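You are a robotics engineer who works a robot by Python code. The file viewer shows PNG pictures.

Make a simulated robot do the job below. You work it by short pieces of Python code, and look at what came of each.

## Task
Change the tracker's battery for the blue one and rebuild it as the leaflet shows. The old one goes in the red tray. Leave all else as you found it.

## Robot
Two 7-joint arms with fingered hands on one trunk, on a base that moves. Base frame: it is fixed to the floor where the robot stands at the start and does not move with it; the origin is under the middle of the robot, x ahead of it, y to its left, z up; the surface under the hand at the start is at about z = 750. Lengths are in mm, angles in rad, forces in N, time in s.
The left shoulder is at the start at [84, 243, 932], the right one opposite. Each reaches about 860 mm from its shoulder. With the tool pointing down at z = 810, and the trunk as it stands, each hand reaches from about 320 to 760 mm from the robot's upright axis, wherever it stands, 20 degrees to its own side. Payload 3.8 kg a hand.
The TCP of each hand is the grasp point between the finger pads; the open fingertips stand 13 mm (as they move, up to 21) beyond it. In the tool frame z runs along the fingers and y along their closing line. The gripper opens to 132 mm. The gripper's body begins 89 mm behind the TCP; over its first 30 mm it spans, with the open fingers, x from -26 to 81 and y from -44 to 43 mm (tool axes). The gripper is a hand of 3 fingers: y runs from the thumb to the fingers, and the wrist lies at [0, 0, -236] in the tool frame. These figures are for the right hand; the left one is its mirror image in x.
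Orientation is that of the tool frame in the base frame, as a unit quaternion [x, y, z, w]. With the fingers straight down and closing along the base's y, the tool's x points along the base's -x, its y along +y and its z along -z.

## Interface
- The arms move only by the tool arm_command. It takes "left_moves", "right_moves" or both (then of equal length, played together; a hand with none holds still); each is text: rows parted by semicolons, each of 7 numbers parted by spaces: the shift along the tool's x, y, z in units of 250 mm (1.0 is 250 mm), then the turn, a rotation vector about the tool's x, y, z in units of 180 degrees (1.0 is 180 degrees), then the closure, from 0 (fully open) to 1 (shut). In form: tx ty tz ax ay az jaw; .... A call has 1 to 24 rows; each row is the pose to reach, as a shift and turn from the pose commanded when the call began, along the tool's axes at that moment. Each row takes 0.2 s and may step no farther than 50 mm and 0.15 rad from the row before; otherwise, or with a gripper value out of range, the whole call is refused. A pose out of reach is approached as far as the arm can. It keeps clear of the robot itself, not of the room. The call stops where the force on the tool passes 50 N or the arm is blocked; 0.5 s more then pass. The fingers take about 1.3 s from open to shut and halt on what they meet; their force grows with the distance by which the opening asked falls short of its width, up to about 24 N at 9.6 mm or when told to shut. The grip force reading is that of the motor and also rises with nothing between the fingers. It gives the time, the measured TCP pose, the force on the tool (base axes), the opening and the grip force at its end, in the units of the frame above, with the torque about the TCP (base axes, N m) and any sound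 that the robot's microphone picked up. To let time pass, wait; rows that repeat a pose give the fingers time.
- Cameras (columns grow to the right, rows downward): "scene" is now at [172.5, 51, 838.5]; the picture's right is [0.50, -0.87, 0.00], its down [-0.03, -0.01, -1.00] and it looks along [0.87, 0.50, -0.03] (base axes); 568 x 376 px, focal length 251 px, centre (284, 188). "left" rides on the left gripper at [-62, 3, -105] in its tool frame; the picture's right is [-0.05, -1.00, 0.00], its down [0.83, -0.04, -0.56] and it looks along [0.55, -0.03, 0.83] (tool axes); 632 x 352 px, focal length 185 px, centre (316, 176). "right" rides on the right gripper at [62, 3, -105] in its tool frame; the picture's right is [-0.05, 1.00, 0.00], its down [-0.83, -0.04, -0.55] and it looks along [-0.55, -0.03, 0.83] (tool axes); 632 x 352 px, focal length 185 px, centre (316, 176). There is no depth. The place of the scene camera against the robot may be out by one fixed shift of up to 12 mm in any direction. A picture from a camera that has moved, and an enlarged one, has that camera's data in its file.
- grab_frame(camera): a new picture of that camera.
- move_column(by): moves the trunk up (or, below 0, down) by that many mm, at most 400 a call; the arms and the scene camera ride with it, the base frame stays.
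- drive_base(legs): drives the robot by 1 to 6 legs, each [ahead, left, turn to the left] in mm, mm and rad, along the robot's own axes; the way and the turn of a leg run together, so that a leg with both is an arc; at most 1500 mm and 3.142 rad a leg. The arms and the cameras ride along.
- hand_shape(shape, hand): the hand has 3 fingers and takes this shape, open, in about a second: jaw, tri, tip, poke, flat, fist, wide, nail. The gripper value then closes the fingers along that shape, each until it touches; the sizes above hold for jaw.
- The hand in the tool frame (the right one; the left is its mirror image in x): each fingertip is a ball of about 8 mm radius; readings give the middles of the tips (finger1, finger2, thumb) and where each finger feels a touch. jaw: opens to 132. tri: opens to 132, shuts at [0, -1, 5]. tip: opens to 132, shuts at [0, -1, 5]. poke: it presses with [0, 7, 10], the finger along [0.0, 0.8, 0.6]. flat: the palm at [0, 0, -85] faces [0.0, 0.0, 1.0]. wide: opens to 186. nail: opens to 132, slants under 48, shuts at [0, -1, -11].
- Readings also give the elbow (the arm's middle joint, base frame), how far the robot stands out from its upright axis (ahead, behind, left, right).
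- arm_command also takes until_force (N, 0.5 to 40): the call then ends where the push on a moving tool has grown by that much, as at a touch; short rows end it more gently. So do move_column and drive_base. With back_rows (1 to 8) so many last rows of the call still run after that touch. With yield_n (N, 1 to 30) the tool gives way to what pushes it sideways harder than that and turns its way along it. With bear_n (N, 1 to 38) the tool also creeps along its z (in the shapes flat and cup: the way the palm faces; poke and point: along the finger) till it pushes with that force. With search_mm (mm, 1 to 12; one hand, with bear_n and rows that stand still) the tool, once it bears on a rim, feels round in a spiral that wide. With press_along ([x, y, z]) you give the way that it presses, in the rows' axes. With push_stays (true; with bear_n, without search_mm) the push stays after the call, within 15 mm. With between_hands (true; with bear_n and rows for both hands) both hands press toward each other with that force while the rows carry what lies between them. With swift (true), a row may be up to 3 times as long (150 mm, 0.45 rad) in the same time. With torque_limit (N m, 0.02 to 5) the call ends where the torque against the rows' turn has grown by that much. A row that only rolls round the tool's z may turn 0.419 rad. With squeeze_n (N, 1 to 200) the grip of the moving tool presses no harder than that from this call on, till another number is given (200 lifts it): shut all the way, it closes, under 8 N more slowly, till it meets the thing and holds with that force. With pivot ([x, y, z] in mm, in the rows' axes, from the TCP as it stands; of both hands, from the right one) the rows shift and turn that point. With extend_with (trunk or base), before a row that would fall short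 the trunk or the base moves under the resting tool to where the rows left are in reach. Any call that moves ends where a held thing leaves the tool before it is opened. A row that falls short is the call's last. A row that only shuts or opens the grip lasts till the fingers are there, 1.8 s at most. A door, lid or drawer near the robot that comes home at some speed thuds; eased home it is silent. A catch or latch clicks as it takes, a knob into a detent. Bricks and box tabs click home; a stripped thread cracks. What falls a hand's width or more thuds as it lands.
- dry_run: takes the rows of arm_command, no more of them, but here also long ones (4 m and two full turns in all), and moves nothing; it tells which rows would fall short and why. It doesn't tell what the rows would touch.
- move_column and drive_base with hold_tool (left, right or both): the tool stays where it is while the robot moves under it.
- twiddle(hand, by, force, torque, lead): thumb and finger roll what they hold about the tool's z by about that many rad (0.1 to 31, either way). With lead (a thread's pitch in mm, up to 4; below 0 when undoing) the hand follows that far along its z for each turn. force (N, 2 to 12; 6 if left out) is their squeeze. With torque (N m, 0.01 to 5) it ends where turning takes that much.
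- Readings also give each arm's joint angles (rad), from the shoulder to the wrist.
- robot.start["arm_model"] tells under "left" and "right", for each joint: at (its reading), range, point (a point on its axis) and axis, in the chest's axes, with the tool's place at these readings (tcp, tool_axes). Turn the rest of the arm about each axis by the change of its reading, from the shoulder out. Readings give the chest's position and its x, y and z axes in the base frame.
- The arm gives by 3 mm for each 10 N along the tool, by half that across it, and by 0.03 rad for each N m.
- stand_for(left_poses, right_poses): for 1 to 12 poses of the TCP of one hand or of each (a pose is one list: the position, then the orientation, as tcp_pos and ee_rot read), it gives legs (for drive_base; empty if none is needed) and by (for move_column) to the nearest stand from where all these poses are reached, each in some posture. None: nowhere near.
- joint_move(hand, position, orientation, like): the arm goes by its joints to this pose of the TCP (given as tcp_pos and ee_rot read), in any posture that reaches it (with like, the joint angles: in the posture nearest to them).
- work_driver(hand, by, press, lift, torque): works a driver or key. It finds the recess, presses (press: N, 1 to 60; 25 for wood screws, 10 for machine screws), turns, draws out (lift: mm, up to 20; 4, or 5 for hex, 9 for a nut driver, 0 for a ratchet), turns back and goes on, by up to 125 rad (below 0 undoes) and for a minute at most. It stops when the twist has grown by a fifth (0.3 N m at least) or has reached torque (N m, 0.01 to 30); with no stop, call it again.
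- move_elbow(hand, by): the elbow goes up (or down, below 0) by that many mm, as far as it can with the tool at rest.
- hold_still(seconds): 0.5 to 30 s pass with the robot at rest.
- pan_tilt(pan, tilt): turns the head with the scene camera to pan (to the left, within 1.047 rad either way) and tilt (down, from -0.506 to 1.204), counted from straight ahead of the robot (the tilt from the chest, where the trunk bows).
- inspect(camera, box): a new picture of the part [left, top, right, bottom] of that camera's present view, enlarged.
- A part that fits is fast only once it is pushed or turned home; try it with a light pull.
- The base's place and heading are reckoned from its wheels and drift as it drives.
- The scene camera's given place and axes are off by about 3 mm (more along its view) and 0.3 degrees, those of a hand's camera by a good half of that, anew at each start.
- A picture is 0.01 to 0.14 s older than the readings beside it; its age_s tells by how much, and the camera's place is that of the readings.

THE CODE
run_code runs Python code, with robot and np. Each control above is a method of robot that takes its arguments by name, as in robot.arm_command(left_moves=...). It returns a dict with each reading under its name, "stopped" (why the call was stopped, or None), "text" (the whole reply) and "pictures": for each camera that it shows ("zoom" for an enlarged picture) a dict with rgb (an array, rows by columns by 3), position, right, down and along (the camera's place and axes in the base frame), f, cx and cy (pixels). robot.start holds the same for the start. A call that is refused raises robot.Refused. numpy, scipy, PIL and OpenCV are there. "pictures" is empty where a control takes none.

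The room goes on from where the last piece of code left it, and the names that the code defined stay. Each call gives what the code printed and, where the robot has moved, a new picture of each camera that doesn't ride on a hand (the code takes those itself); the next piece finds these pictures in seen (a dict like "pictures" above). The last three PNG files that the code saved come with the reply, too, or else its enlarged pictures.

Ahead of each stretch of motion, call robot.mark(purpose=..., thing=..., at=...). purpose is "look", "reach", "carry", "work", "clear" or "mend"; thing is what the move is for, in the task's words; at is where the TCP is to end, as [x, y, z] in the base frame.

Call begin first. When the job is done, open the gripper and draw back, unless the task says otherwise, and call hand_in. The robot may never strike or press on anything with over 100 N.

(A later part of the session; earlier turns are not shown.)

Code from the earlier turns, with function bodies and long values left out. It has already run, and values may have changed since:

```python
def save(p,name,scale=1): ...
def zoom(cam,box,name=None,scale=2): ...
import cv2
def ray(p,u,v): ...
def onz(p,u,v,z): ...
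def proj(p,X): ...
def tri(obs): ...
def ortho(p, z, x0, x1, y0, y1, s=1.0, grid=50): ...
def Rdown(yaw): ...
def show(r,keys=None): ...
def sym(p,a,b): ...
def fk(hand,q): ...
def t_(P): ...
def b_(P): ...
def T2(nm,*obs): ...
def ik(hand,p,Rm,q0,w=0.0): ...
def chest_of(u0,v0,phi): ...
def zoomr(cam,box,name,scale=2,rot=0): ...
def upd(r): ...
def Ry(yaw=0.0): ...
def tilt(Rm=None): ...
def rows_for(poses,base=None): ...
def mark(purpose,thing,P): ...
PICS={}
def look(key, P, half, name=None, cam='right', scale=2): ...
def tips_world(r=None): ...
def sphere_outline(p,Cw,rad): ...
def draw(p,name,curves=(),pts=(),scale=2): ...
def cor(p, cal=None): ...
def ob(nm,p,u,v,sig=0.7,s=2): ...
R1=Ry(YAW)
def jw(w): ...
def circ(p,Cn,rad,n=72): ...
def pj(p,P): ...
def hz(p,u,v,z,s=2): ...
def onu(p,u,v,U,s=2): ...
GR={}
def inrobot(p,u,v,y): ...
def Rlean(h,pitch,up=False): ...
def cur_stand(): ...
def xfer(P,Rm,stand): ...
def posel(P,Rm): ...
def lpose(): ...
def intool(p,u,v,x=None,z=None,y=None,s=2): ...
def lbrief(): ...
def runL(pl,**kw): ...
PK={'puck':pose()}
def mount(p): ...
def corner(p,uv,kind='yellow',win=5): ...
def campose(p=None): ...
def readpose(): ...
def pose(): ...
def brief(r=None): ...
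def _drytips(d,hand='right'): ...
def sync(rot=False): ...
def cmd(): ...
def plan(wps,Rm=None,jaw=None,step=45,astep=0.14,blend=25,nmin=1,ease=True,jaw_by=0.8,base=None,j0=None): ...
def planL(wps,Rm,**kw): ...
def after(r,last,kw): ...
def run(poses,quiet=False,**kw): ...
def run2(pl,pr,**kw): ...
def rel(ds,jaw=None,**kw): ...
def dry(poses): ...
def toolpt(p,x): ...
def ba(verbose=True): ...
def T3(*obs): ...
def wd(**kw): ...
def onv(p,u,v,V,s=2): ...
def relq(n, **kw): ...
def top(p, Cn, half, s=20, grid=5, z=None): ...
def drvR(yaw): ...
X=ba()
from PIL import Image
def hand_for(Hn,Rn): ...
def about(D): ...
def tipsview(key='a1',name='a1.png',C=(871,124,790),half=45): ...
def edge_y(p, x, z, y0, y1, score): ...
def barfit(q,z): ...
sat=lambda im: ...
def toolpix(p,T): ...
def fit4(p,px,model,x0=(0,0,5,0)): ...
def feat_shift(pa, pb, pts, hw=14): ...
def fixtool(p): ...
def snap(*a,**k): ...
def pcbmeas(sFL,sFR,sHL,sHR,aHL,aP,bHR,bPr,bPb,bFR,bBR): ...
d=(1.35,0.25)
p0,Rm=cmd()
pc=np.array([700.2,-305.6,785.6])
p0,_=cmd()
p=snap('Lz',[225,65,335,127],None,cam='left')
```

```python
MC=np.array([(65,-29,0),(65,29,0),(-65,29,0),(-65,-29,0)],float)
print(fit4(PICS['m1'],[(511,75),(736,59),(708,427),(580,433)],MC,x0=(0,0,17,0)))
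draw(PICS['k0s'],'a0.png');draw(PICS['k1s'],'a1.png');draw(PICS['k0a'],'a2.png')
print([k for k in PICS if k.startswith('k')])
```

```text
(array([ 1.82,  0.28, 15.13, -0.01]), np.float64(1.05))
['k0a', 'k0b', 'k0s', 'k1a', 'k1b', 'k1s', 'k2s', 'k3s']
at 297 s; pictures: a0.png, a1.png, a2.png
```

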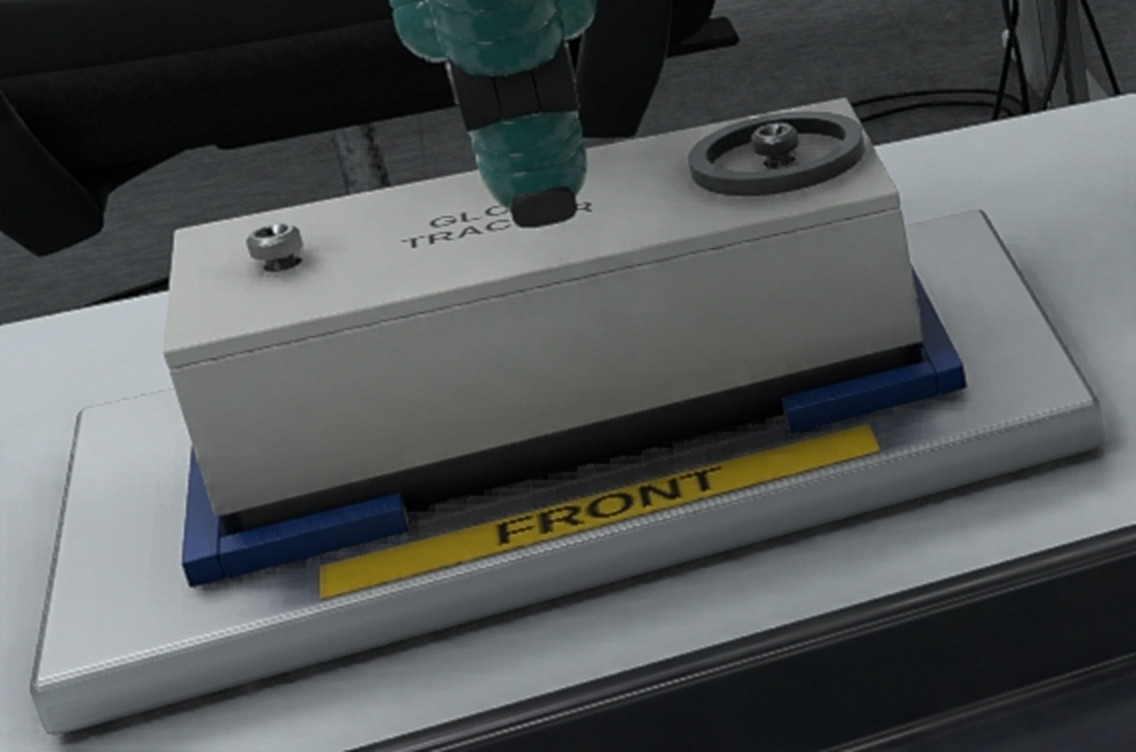

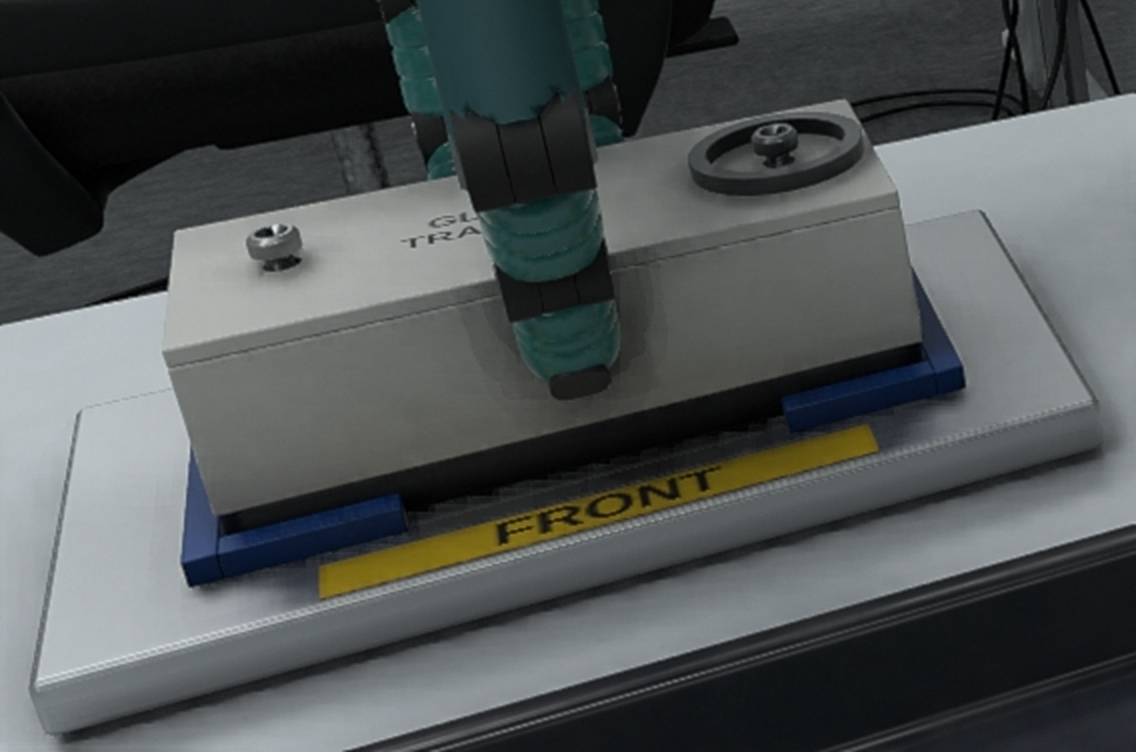

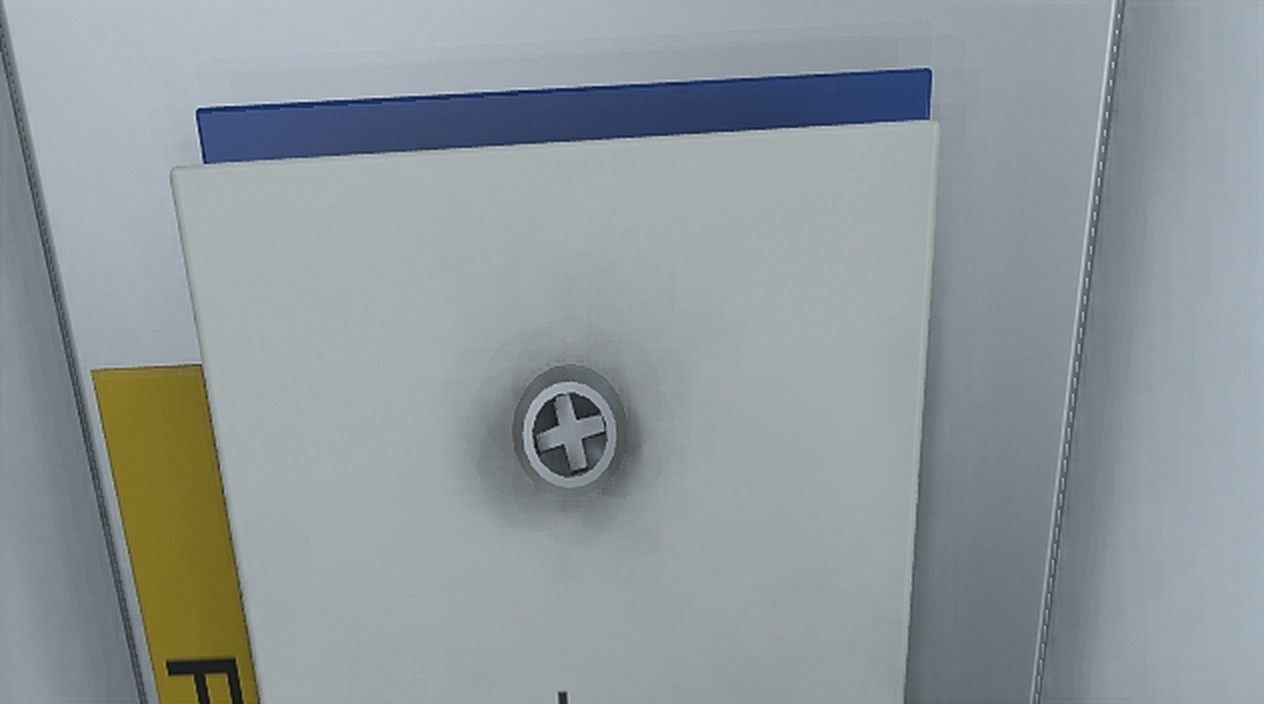

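```python
p0,Rm=cmd();Rn=Ry(0.017)
r=run(plan([p0+[0.2,0.5,-27]],Rn,step=12),until_force=4)
r=rel([(0,0,0)],jaw=1.0,squeeze_n=10)
mark('carry','cover',(870.5,124,801))
r=rel([(0,0,3),(0,0,10),(0,0,20)])
snap('m1',None,'a0.png');look('m0',(700,-305,790),60,'a1.png',cam='scene')
```

```text
t 298.7 P [ 700.67 -306.68  784.29] (read [ 700.49 -306.79  785.1 ] ) rot [ 2.  1. 18.] F [ 0.3 -0.7  0.2] T [-0.01  0.    0.02] w 75.2 gf 0.0
    right_fingertips: [[12.2, 46.2, 4.5], [-12.8, 46.8, 4.2], [-0.2, -47.0, 4.0]]
    right_joint angles: [0.562, 1.876, -1.005, 1.667, 1.881, -0.831, 0.302]
    cmd [ 700.4 -305.1  785.6] meas-cmd [ 0.27 -1.58 -1.31]
t 300.4 P [ 700.88 -306.42  784.64] (read [ 700.69 -306.55  785.4 ] ) rot [ 2.  1. 18.] F [-0.6  0.3  0.5] T [-0.02  0.02 -0.04] w 53.6 gf 10.1
    right_mean force: [-0.11, -0.15, -0.1]
    right_fingertips: [[12.1, 34.6, 4.7], [-11.8, 35.6, 4.8], [-0.1, -34.6, 3.8]]
    right_touch: [[12.5, 29.8, 5.4], [-11.8, 28.7, 5.4], [0.1, -29.4, 4.2]]
    right_joint angles: [0.564, 1.876, -1.005, 1.667, 1.881, -0.831, 0.302]
    cmd [ 700.4 -305.1  785.6] meas-cmd [ 0.48 -1.32 -0.96]
t 301.4 P [ 702.22 -304.69  804.09] (read [ 702.35 -304.4   804.7 ] ) rot [ 0. -0. 18.] F [-0.4 -1.  -1.6] T [-0.   -0.04 -0.01] w 53.6 gf 10.0
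    right_fingertips: [[12.1, 34.6, 4.7], [-11.8, 35.6, 4.8], [0.2, -36.0, 3.5]]
    right_touch: [[11.8, 29.2, 5.7], [-12.1, 29.2, 5.2], [-0.6, -29.4, 4.2]]
    right_joint angles: [0.571, 1.92, -0.991, 1.691, 1.913, -0.852, 0.295]
    cmd [ 700.4 -305.1  805.6] meas-cmd [ 1.82  0.41 -1.51]
at 301 s; pictures: scene, a0.png, a1.png
```

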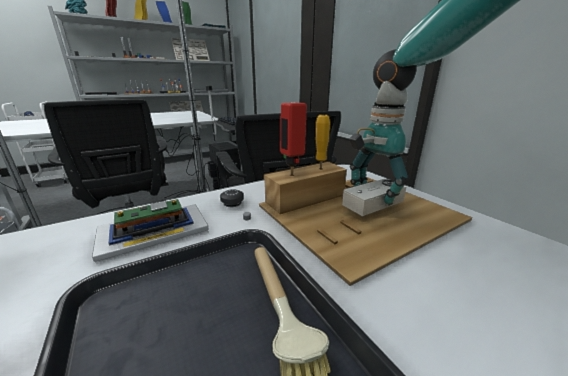

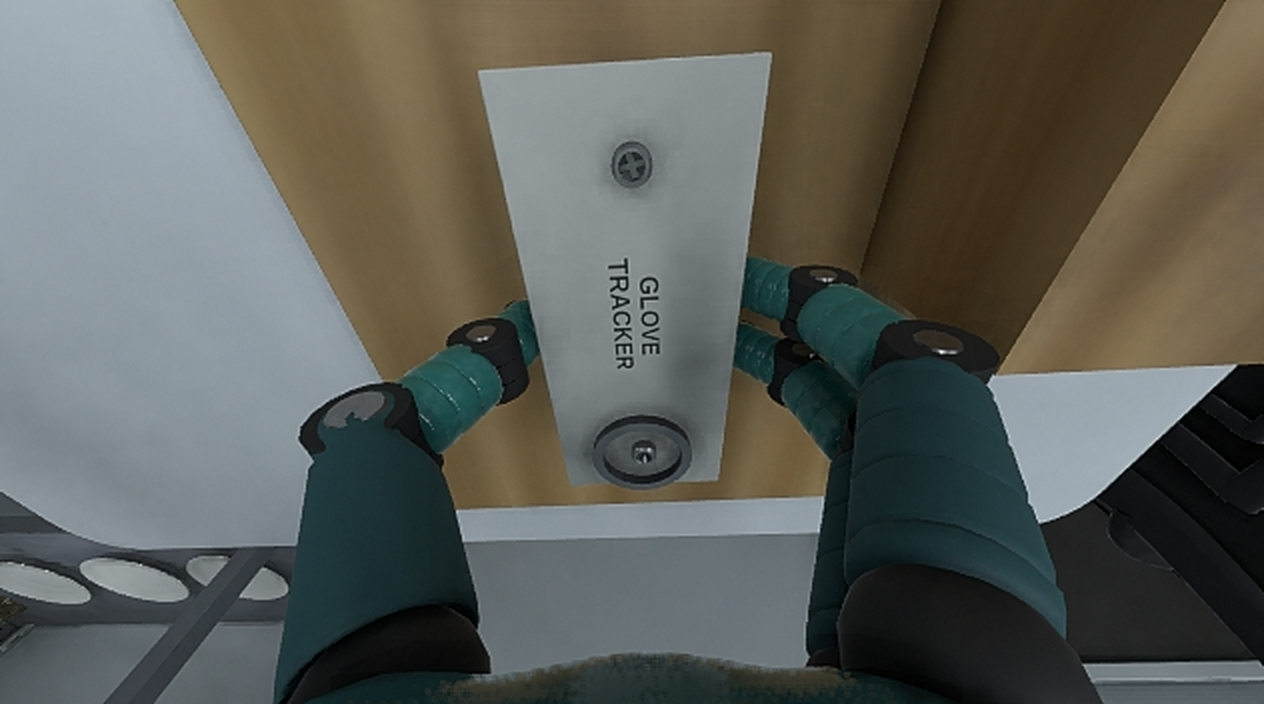

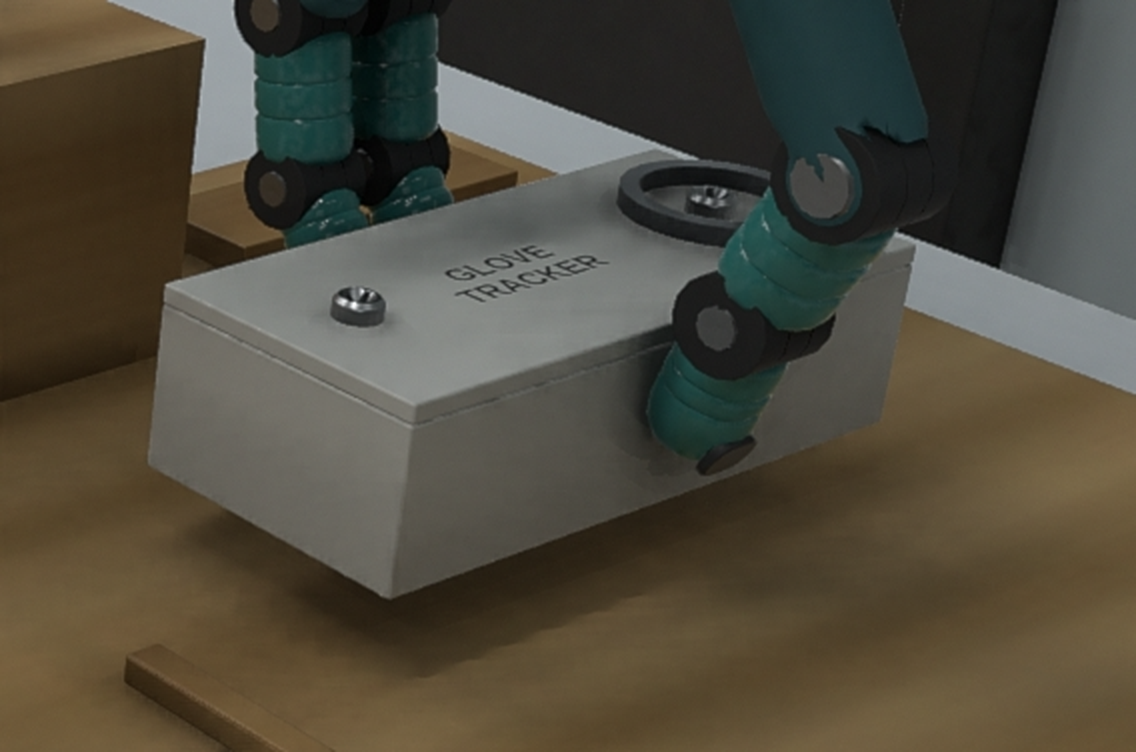

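```python
print(fit4(PICS['m1'],[(478,70),(771,52),(718,480),(571,485)],MC,x0=(0,0,-10,0)))
p0,_=cmd()
r=run(plan([p0+[0,10,50],(712,-50,858),(862,114,858),(870.3,123.4,845),(870.3,123.4,830)],Ry(0.012),blend=35,step=40))
look('m0',(871,124,800),58,'a1.png',cam='scene');snap('m1',None,'a0.png')
```

```text
(array([  1.05,   0.23, -11.87,  -0.  ]), np.float64(1.51))
t 305.0 P [870.17 125.06 828.04] (read [869.91 124.68 828.2 ] ) rot [ 0.  3. 17.] F [-0.4  0.1 -0.7] T [-0.02 -0.    0.03] w 53.2 gf 9.9
    right_fingertips: [[12.1, 34.6, 4.7], [-11.8, 35.6, 4.8], [0.3, -35.9, 3.4]]
    right_touch: [[12.6, 28.4, 4.7], [-11.7, 29.3, 5.4], [-0.4, -28.8, 4.9]]
    right_joint angles: [1.457, 0.74, -0.979, 0.911, 1.302, -1.539, 0.787]
    cmd [870.3 123.4 830. ] meas-cmd [-0.13  1.66 -1.96]
at 305 s; pictures: scene, a1.png, a0.png
```

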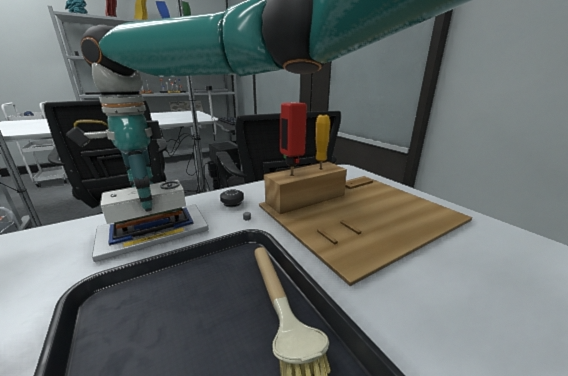

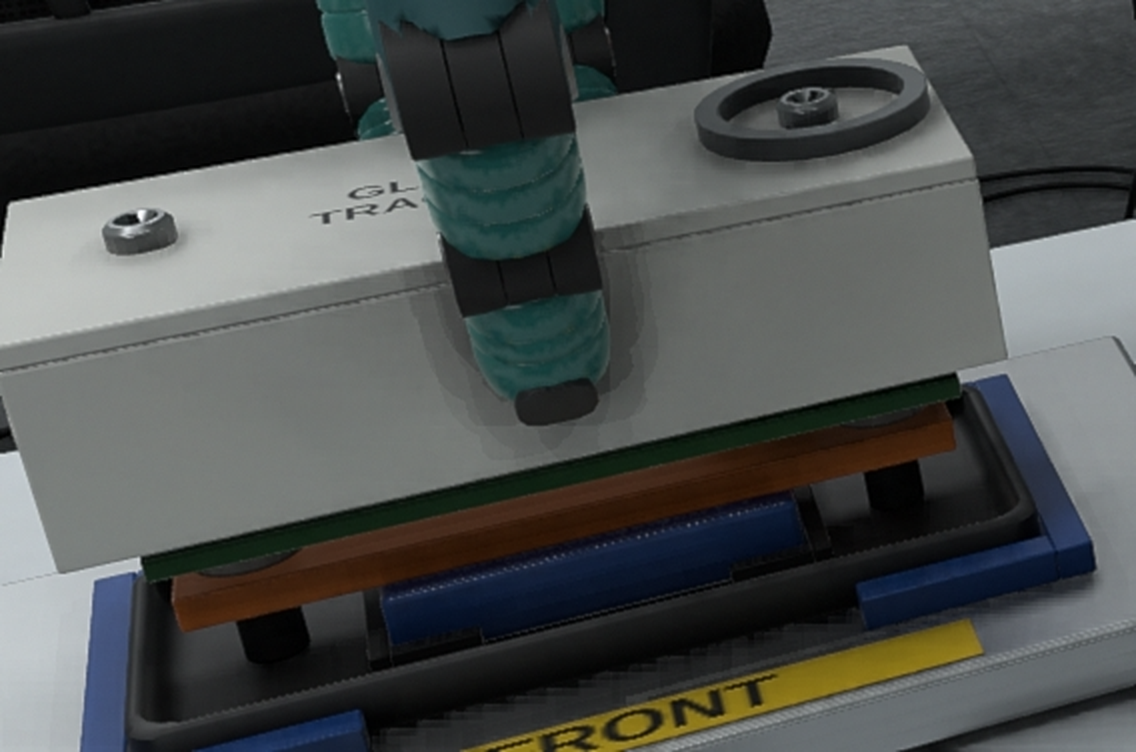

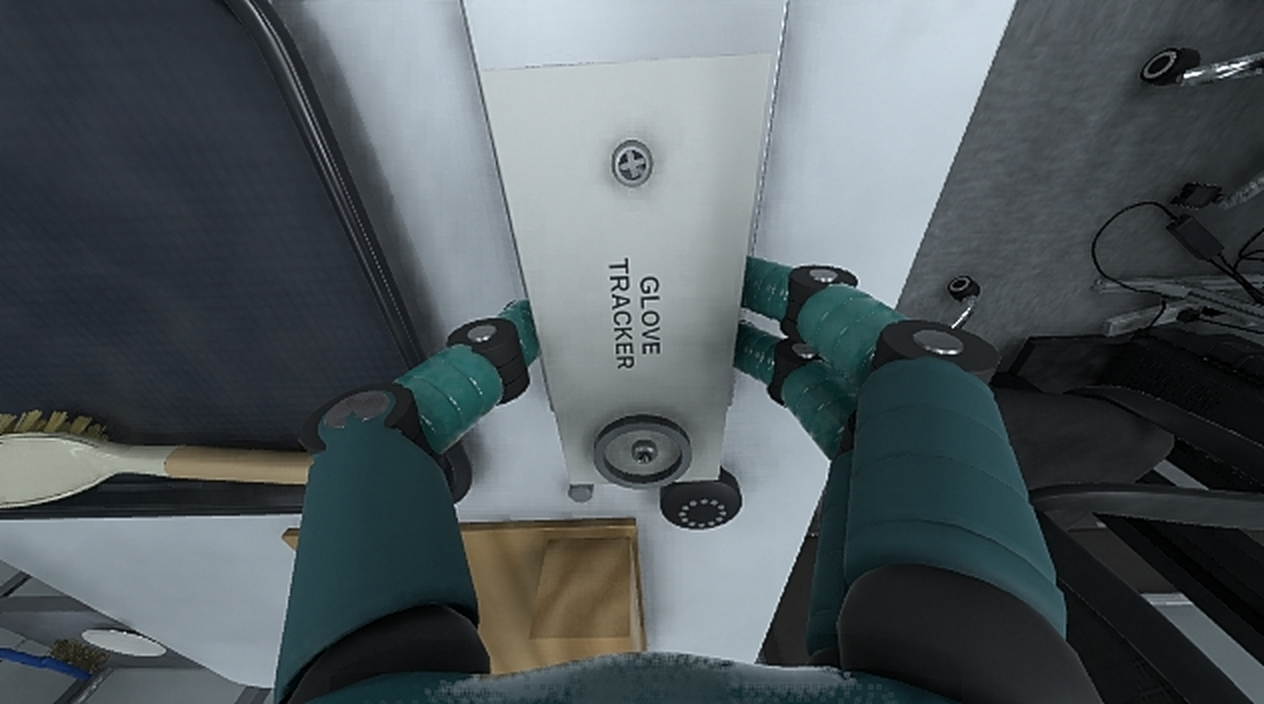

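```python
s=PICS['m0'];print(onu(s,60,573,841).round(1),onu(s,1006,356,842.5).round(1))
r=rel([(0,0,z) for z in [-2,-6,-11,-16,-20,-22,-23]],until_force=3)
def samebox(key,ref,name=None):
    p=PICS[ref];f=robot.grab_frame(camera=p['cam'])['pictures'][p['cam']];k=p['f']/f['f'];H,W=p['rgb'].shape[:2]
    l=f['cx']-p['cx']/k;t=f['cy']-p['cy']/k
    return snap(key,[round(l),round(t),round(l+W/k),round(t+H/k)],name,cam=p['cam'])
samebox('m0','k1s','a1.png');samebox('m2','k1a','a0.png');samebox('m3','k1b','a2.png')
```

```text
[841.  190.1 802.6] [842.5  60.2 804. ]
t 306.6 P [871.14 123.35 808.08] (read [871.53 123.31 808.  ] ) rot [ 1.  1. 17.] F [-0.6 -0.5 -1.1] T [-0.02  0.01  0.02] w 53.2 gf 9.8
    right_fingertips: [[12.1, 34.6, 4.7], [-11.8, 35.6, 4.8], [0.3, -35.9, 3.4]]
    right_touch: [[11.6, 29.4, 5.2], [-11.4, 28.8, 5.8], [0.1, -29.1, 3.4]]
    right_joint angles: [1.433, 0.723, -0.981, 0.887, 1.286, -1.504, 0.773]
    cmd [870.3 123.4 807. ] meas-cmd [ 0.84 -0.05  1.08]
at 307 s; pictures: scene, a1.png, a0.png, a2.png
```

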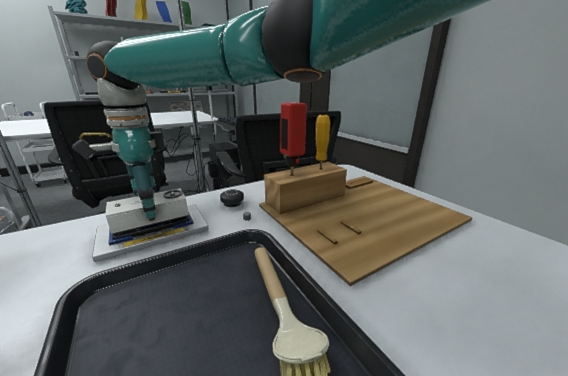

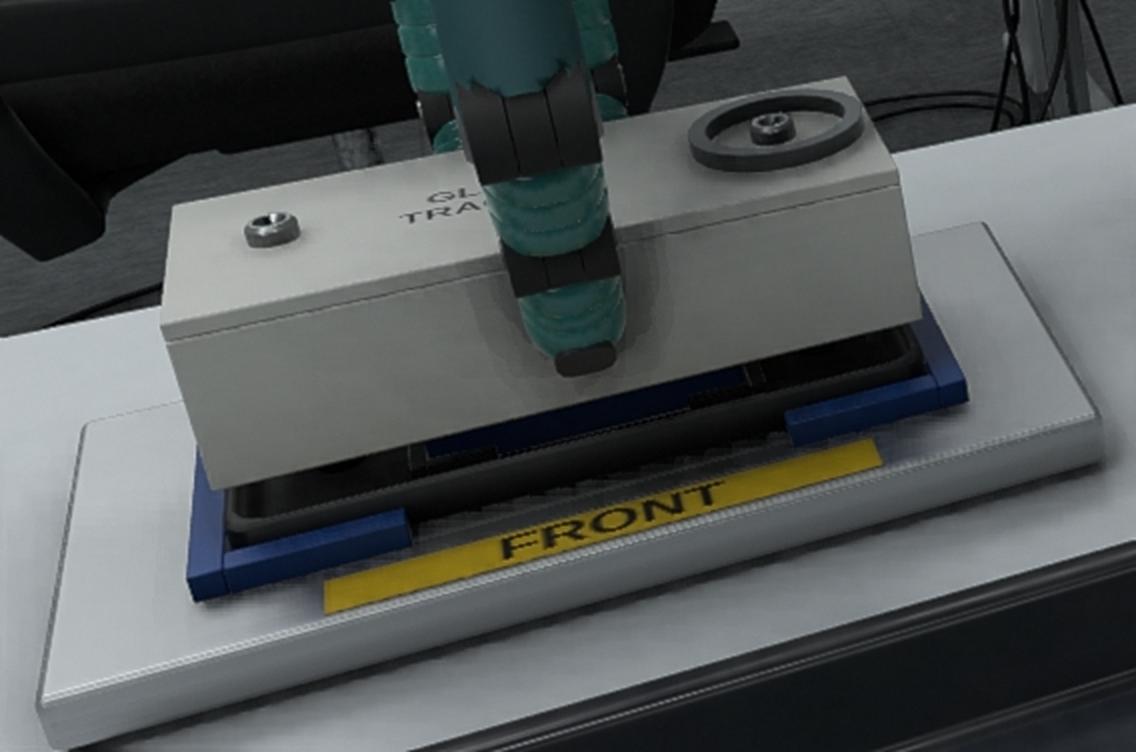

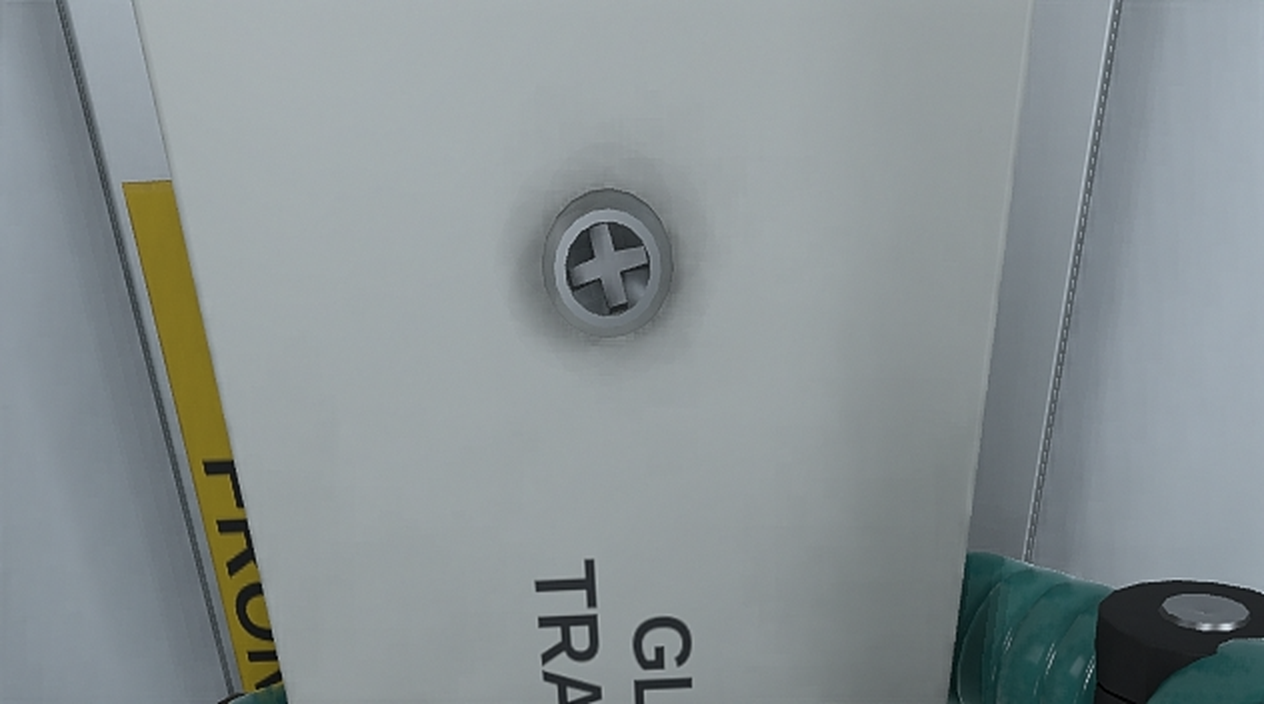

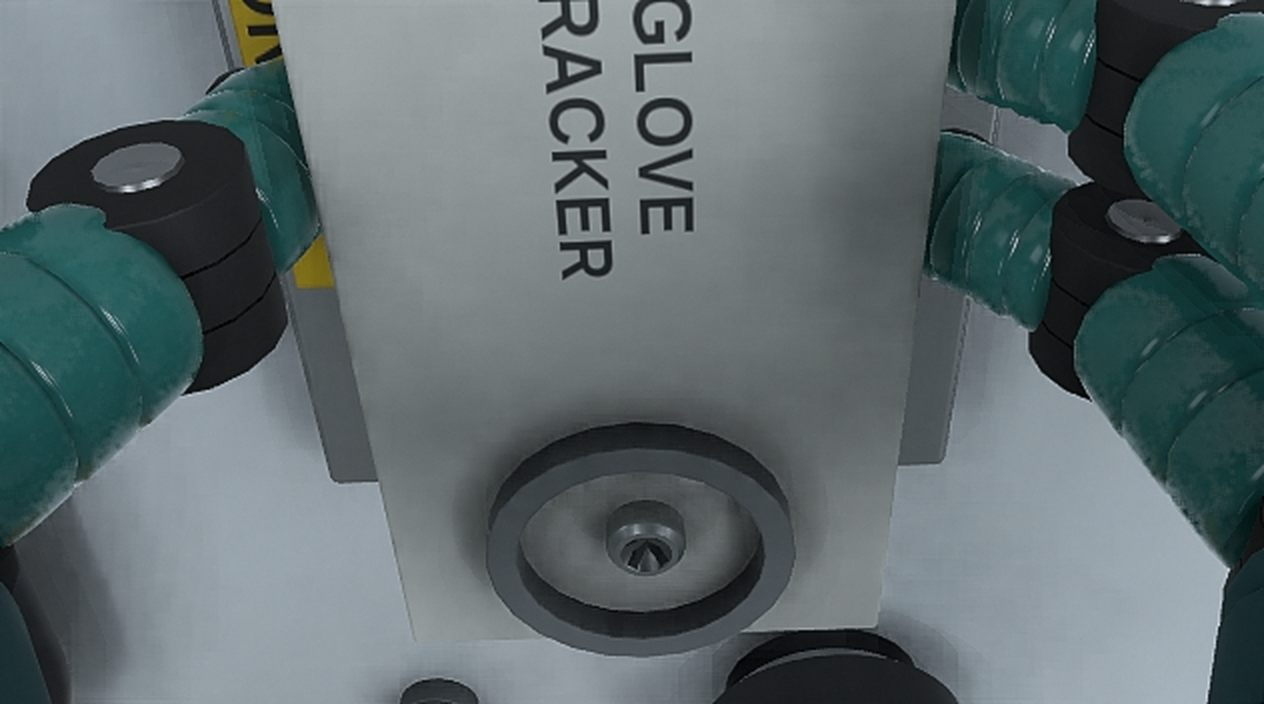

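```python
draw(PICS['pc0a'],'a0.png');draw(PICS['pc0b'],'a1.png')
s,a,b=PICS['m0'],PICS['m2'],PICS['m3']
print('screws',T3((s,271,218),(a,608,268)),T3((s,772,120),(b,646,553)))
print('label',hz(a,123,183,764).round(2),hz(b,300,288,764).round(2),'plate',hz(b,332,482,764).round(2),hz(b,944,463,764).round(2),'back edge',hz(a,1097,172,764).round(2))
print('cover FL/FR top',onu(s,161,325,841).round(2),onu(s,892,168,842.5).round(2),'bottom',onu(s,212,490,841).round(2),onu(s,921,319,842.5).round(2),'br',hz(s,187,581,769.6).round(2),hz(s,964,381,769.6).round(2))
k=PICS['k1s'];print('ref cover top',onu(k,163,351,841).round(2),onu(k,893,191,842.5).round(2),'bottom',onu(k,213,515,841).round(2),onu(k,921,343,842.5).round(2),'br',hz(k,181,565,769.6).round(2),hz(k,960,368,769.6).round(2))
```

```text
screws (array([871.24, 171.11, 823.19]), [0.43, 0.43]) (array([872.36,  78.29, 823.58]), [0.04, 0.04])
label [817.74 174.3  764.  ] [818.86  72.95 764.  ] plate [816.64  29.11 764.  ] [926.7   29.88 764.  ] back edge [925.38 171.66 764.  ]
cover FL/FR top [841.   188.23 818.77] [842.5   59.37 820.01] bottom [841.   188.27 783.09] [842.5   58.55 783.7 ] br [833.11 194.94 769.6 ] [836.52  52.64 769.6 ]
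ref cover top [841.   189.09 810.13] [842.5   59.79 811.37] bottom [841.   189.26 774.37] [842.5   59.22 774.56] br [833.45 195.1  769.6 ] [836.38  52.92 769.6 ]
at 307 s; pictures: a0.png, a1.png
```

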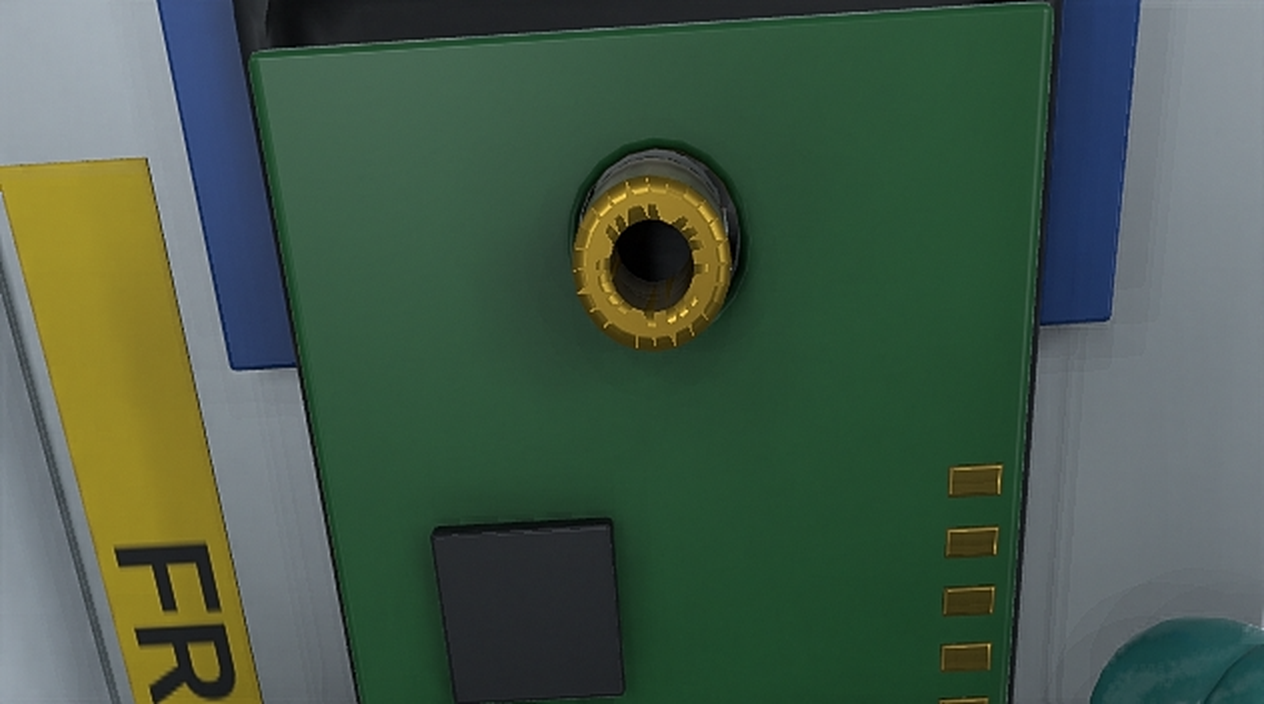

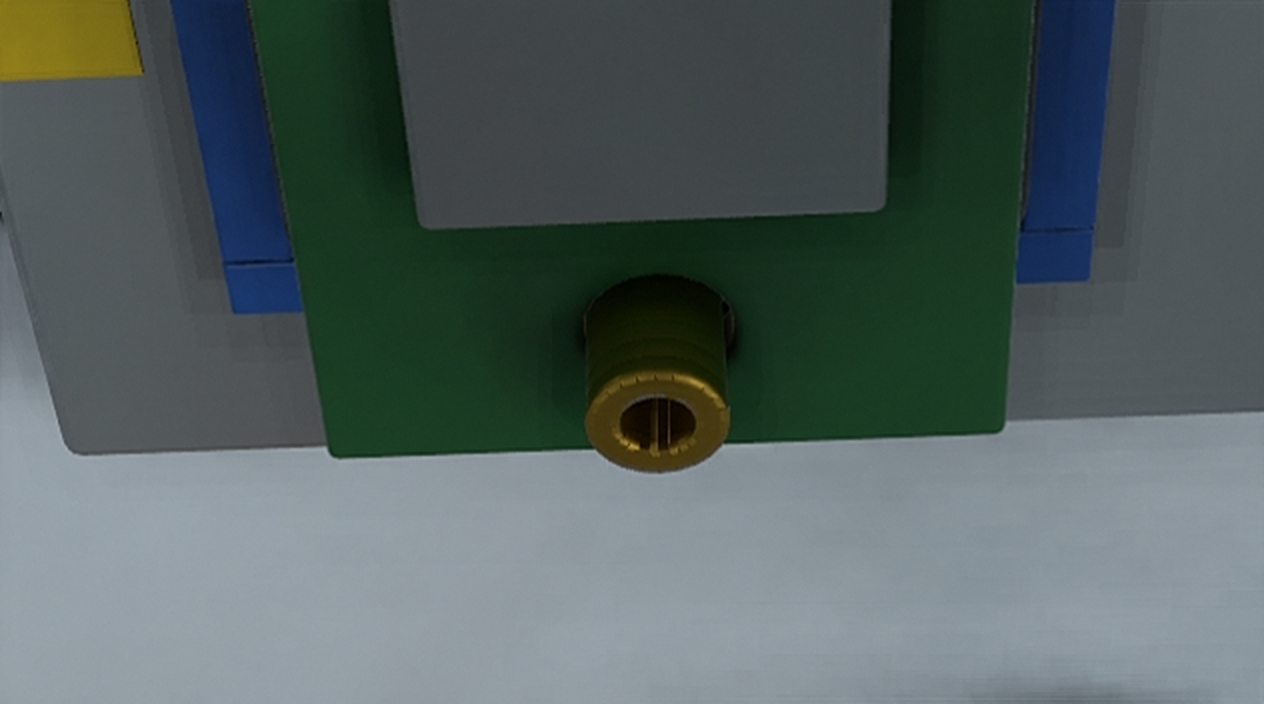

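```python
A,B=PICS['pc0a'],PICS['pc0b']
print({k:np.round(X[k],2) for k in ['yelL1','yelL2','yelR1','yelR2']})
print('pc0 posts',hz(A,652,266,806.4).round(2),hz(B,657,424,806.4).round(2))
print('pc0 label inner',hz(A,147,157,764).round(2),hz(B,143,75,764).round(2),'label front edge',hz(A,3,200,764).round(2),hz(A,93,700,764).round(2),'plate FR',hz(B,68,455,764).round(2))
print('pc0 brackets',hz(A,231,369,769.6).round(2),hz(A,1111,320,769.6).round(2),hz(B,233,313,769.6).round(2),hz(B,1089,280,769.6).round(2))
F=PICS['pc0'];print('full',[hz(F,*q,764).round(2) for q in [(472,148),(530,385),(542,447),(744,439)]],hz(F,627,170,806.4).round(2),hz(F,642,441,806.4).round(2))
ss=PICS['pc0s'];print('scene posts',onu(ss,204,374,870.7).round(2),onu(ss,848,240,871.7).round(2),'br',hz(ss,1080,485,769.6).round(2))
print('scene screws',onu(s,271,218,871.2).round(2),onu(s,772,120,872.3).round(2))
def plateedges(p,vs):
    out=[]
    for v in vs:
        row=[]
        for u0 in (816,926):
            us=np.arange(u0-4,u0+4,0.05);uv=pj(p,np.stack([us,np.full_like(us,v),np.full_like(us,764.)],1))-0.5
            if uv.min()<0 or uv[:,0].max()>p['rgb'].shape[1]-1 or uv[:,1].max()>p['rgb'].shape[0]-1: row.append(np.nan);continue
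            g=cv2.remap(p['rgb'].astype('f4').mean(2),uv[None,:,0].astype('f4'),uv[None,:,1].astype('f4'),cv2.INTER_LINEAR)[0]
            g=cv2.GaussianBlur(g[None],(0,0),3)[0];row.append(round(us[np.argmin(g)],2))
        out.append((v,*row))
    return out
print(plateedges(a,[185,175,165,155]));print(plateedges(F,[185,175,165,155,50,40]));print(plateedges(b,[50,40]))
```

```text
{'yelL1': array([818.21, 173.77, 763.82]), 'yelL2': array([830.29, 173.92, 763.92]), 'yelR1': array([819.28,  73.44, 764.55]), 'yelR2': array([831.22,  73.43, 764.4 ])}
pc0 posts [870.18 171.81 806.4 ] [871.26  79.29 806.4 ]
pc0 label inner [830.18 175.31 764.  ] [831.08  74.77 764.  ] label front edge [818.05 172.81 764.  ] [814.61 130.85 764.  ] plate FR [817.37  31.13 764.  ]
pc0 brackets [835.15 160.56 769.6 ] [905.78 161.26 769.6 ] [836.23  53.78 769.6 ] [906.91  54.43 769.6 ]
full [array([819.05, 175.05, 764.  ]), array([818.6 ,  74.67, 764.  ]), array([816.68,  31.24, 764.  ]), array([926.36,  32.66, 764.  ])] [870.48 172.12 806.4 ] [871.6   79.78 806.4 ]
scene posts [870.7  170.4  806.34] [871.7   77.91 806.59] br [837.09  52.29 769.6 ]
scene screws [871.2  170.68 823.29] [872.3   78.27 823.63]
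[(185, np.float64(815.5), np.float64(924.85)), (175, np.float64(815.55), np.float64(924.95)), (165, np.float64(815.75), np.float64(924.9)), (155, np.float64(815.7), np.float64(925.2))]
[(185, np.float64(816.1), np.float64(924.3)), (175, np.float64(816.1), np.float64(924.2)), (165, np.float64(816.45), np.float64(924.55)), (155, np.float64(816.55), np.float64(924.65)), (50, np.float64(817.7), np.float64(924.6)), (40, np.float64(817.9), np.float64(924.75))]
[(50, np.float64(816.7), np.float64(926.1)), (40, np.float64(816.95), np.float64(922.0))]
at 307 s; pictures: none, as the robot has not moved
```

```python
r=rel([(-0.7,0,-1.2),(-1.1,0,-3),(-1.1,0,-4.2)],until_force=3)
samebox('n0','k1s','a1.png');samebox('n2','k1a','a0.png');samebox('n3','k1b','a2.png')
def covermeas():
    s,a,b=PICS['n0'],PICS['n2'],PICS['n3']
    sp=feat_shift(PICS['m0'],s,[(271,218),(772,120),(161,325),(892,168)]);ap=feat_shift(PICS['m2'],a,[(608,268)],hw=40);bp=feat_shift(PICS['m3'],b,[(646,553)],hw=30);pp=feat_shift(PICS['m3'],b,[(332,482),(944,463)])
    L,_=T3((s,*sp[0]),(a,*ap[0]));R,_=T3((s,*sp[1]),(b,*bp[0]))
    e=np.array(plateedges(a,[185,175,165,155]));midL=np.nanmean(e[:,1:]);midR=(hz(b,*pp[0],764)[0]+hz(b,*pp[1],764)[0])/2-0.48
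    print('screws',L.round(2),R.round(2),'u off',round(L[0]-midL+0.18,2),round(R[0]-midR+0.06,2),'scene v',onu(s,*sp[0],870.2).round(2),onu(s,*sp[1],871.3).round(2),'corners',onu(s,*sp[2],840).round(2),onu(s,*sp[3],841.5).round(2),sp)
covermeas()
```

```text
t 307.6 P [869.78 122.68 803.99] (read [869.49 123.02 803.7 ] ) rot [ 2.  1. 17.] F [ 0.9 -0.8 -0.3] T [-0.01 -0.01 -0.04] w 53.2 gf 9.9
    right_fingertips: [[12.1, 34.6, 4.7], [-11.8, 35.6, 4.8], [0.3, -35.9, 3.4]]
    right_touch: [[12.4, 28.9, 5.2], [-11.5, 29.2, 5.0], [0.0, -29.2, 4.6]]
    right_joint angles: [1.424, 0.723, -0.981, 0.897, 1.285, -1.499, 0.78]
    cmd [869.2 123.4 802.8] meas-cmd [ 0.58 -0.72  1.19]
screws [870.83 169.7  819.52] [871.96  80.79 824.46] u off -0.53 -0.53 scene v [870.2  169.95 819.72] [871.3   78.71 827.57] corners [840.   188.82 815.79] [841.5   59.67 816.46] [(np.float64(280.0), np.float64(236.0)), (np.float64(767.5), np.float64(106.0)), (np.float64(161.5), np.float64(343.0)), (np.float64(894.0), np.float64(186.0))]
at 308 s; pictures: scene, a1.png, a0.png, a2.png
```

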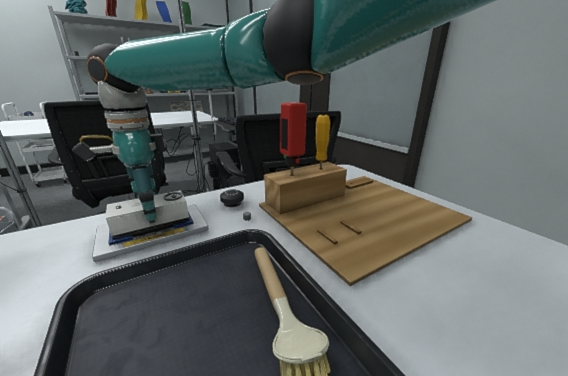

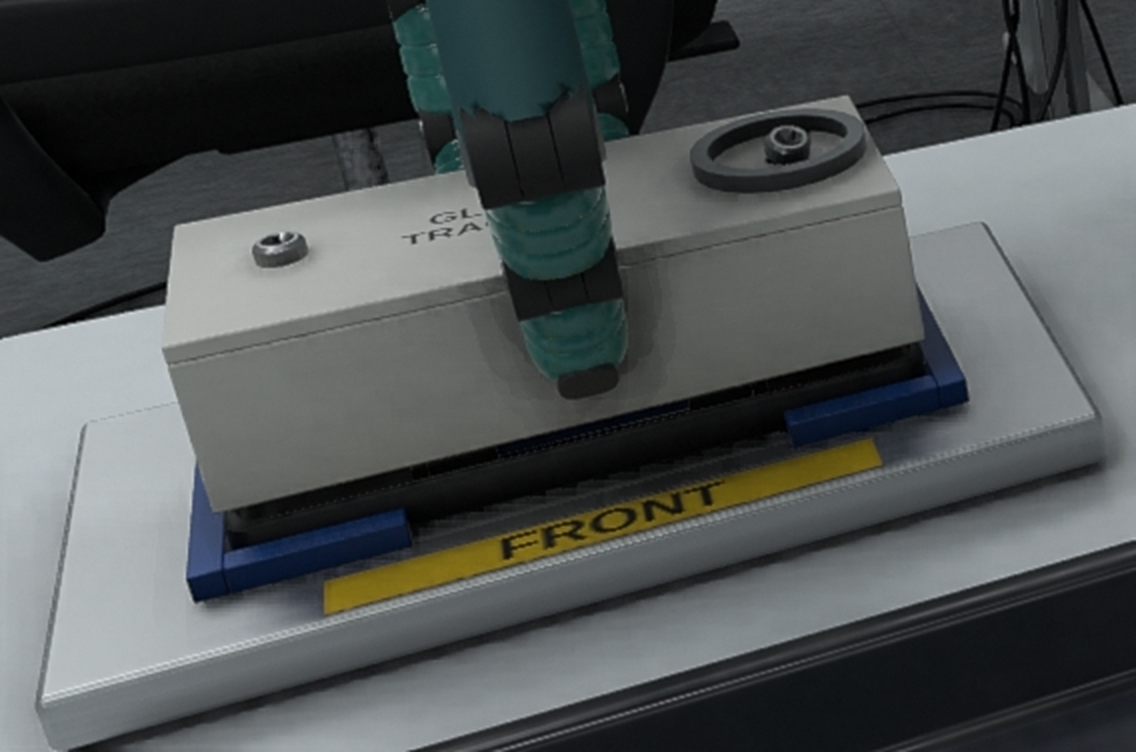

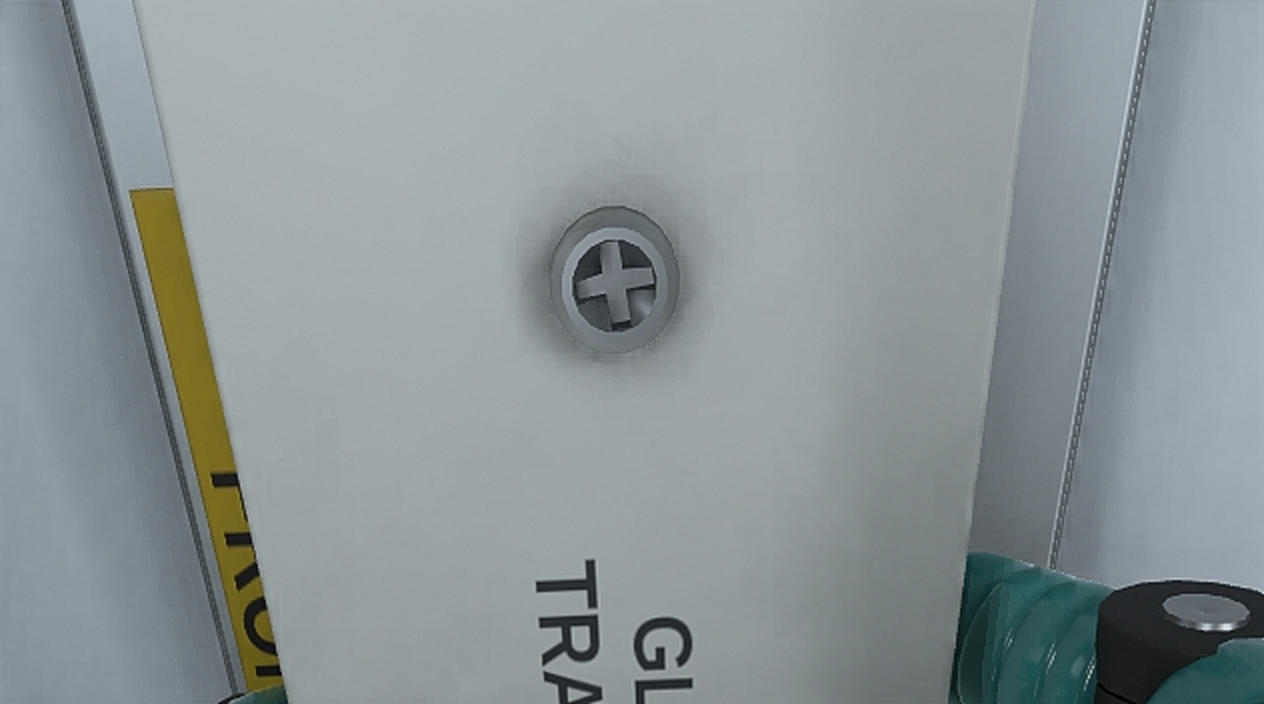

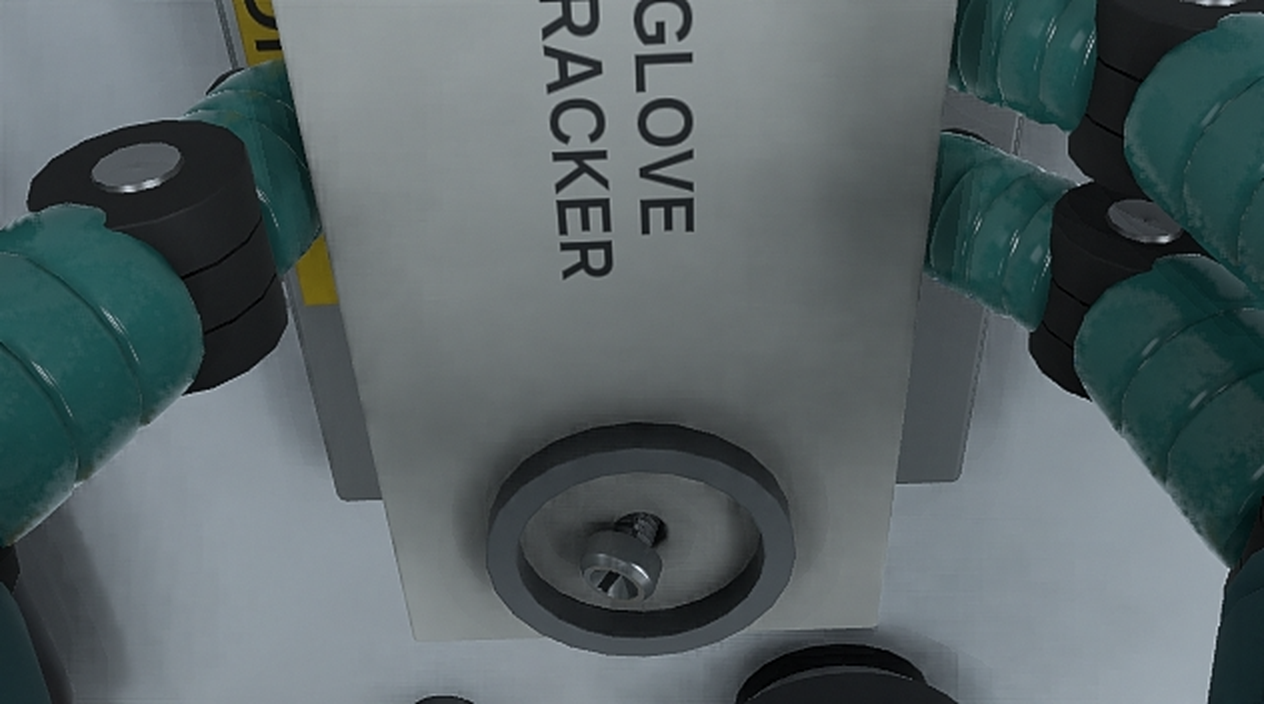

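```python
s,a,b=PICS['n0'],PICS['n2'],PICS['n3']
print('R head',T3((s,789,133),(b,617,585)),'L head',T3((s,280,238),(a,615,286)))
print('cover top',onu(s,164,348,840).round(2),onu(s,896,190,841.5).round(2),'bottom',onu(s,215,511,840).round(2),onu(s,924,339,841.5).round(2))
print('hole R',hz(b,641,530,815.0).round(2),hz(b,614,530,815.0).round(2),hz(b,667,530,815.0).round(2),'ring',hz(b,640,553,818.5).round(2),'before: screw',hz(PICS['m3'],646,553,823.6).round(2),'ring',hz(PICS['m3'],640,553,822.9).round(2))
print('plate',hz(b,340,500,764).round(2),hz(b,960,481,764).round(2))
look('n4',(871,78,815),10,'a0.png');look('n5',(871,78,815),15,'a1.png',cam='scene')
```

```text
R head (array([868.22,  75.5 , 822.07]), [0.38, 0.38]) L head (array([870.82, 169.71, 819.12]), [0.41, 0.41])
cover top [840.   188.68 814.69] [841.5   59.41 815.46] bottom [840.   188.65 779.23] [841.5   58.73 779.45]
hole R [871.24  75.88 815.  ] [868.06  76.   815.  ] [874.29  75.77 815.  ] ring [871.03  75.99 818.5 ] before: screw [872.35  78.37 823.6 ] ring [871.67  77.57 822.9 ]
plate [818.22  27.72 764.  ] [928.01  28.53 764.  ]
at 308 s; pictures: a0.png, a1.png
```

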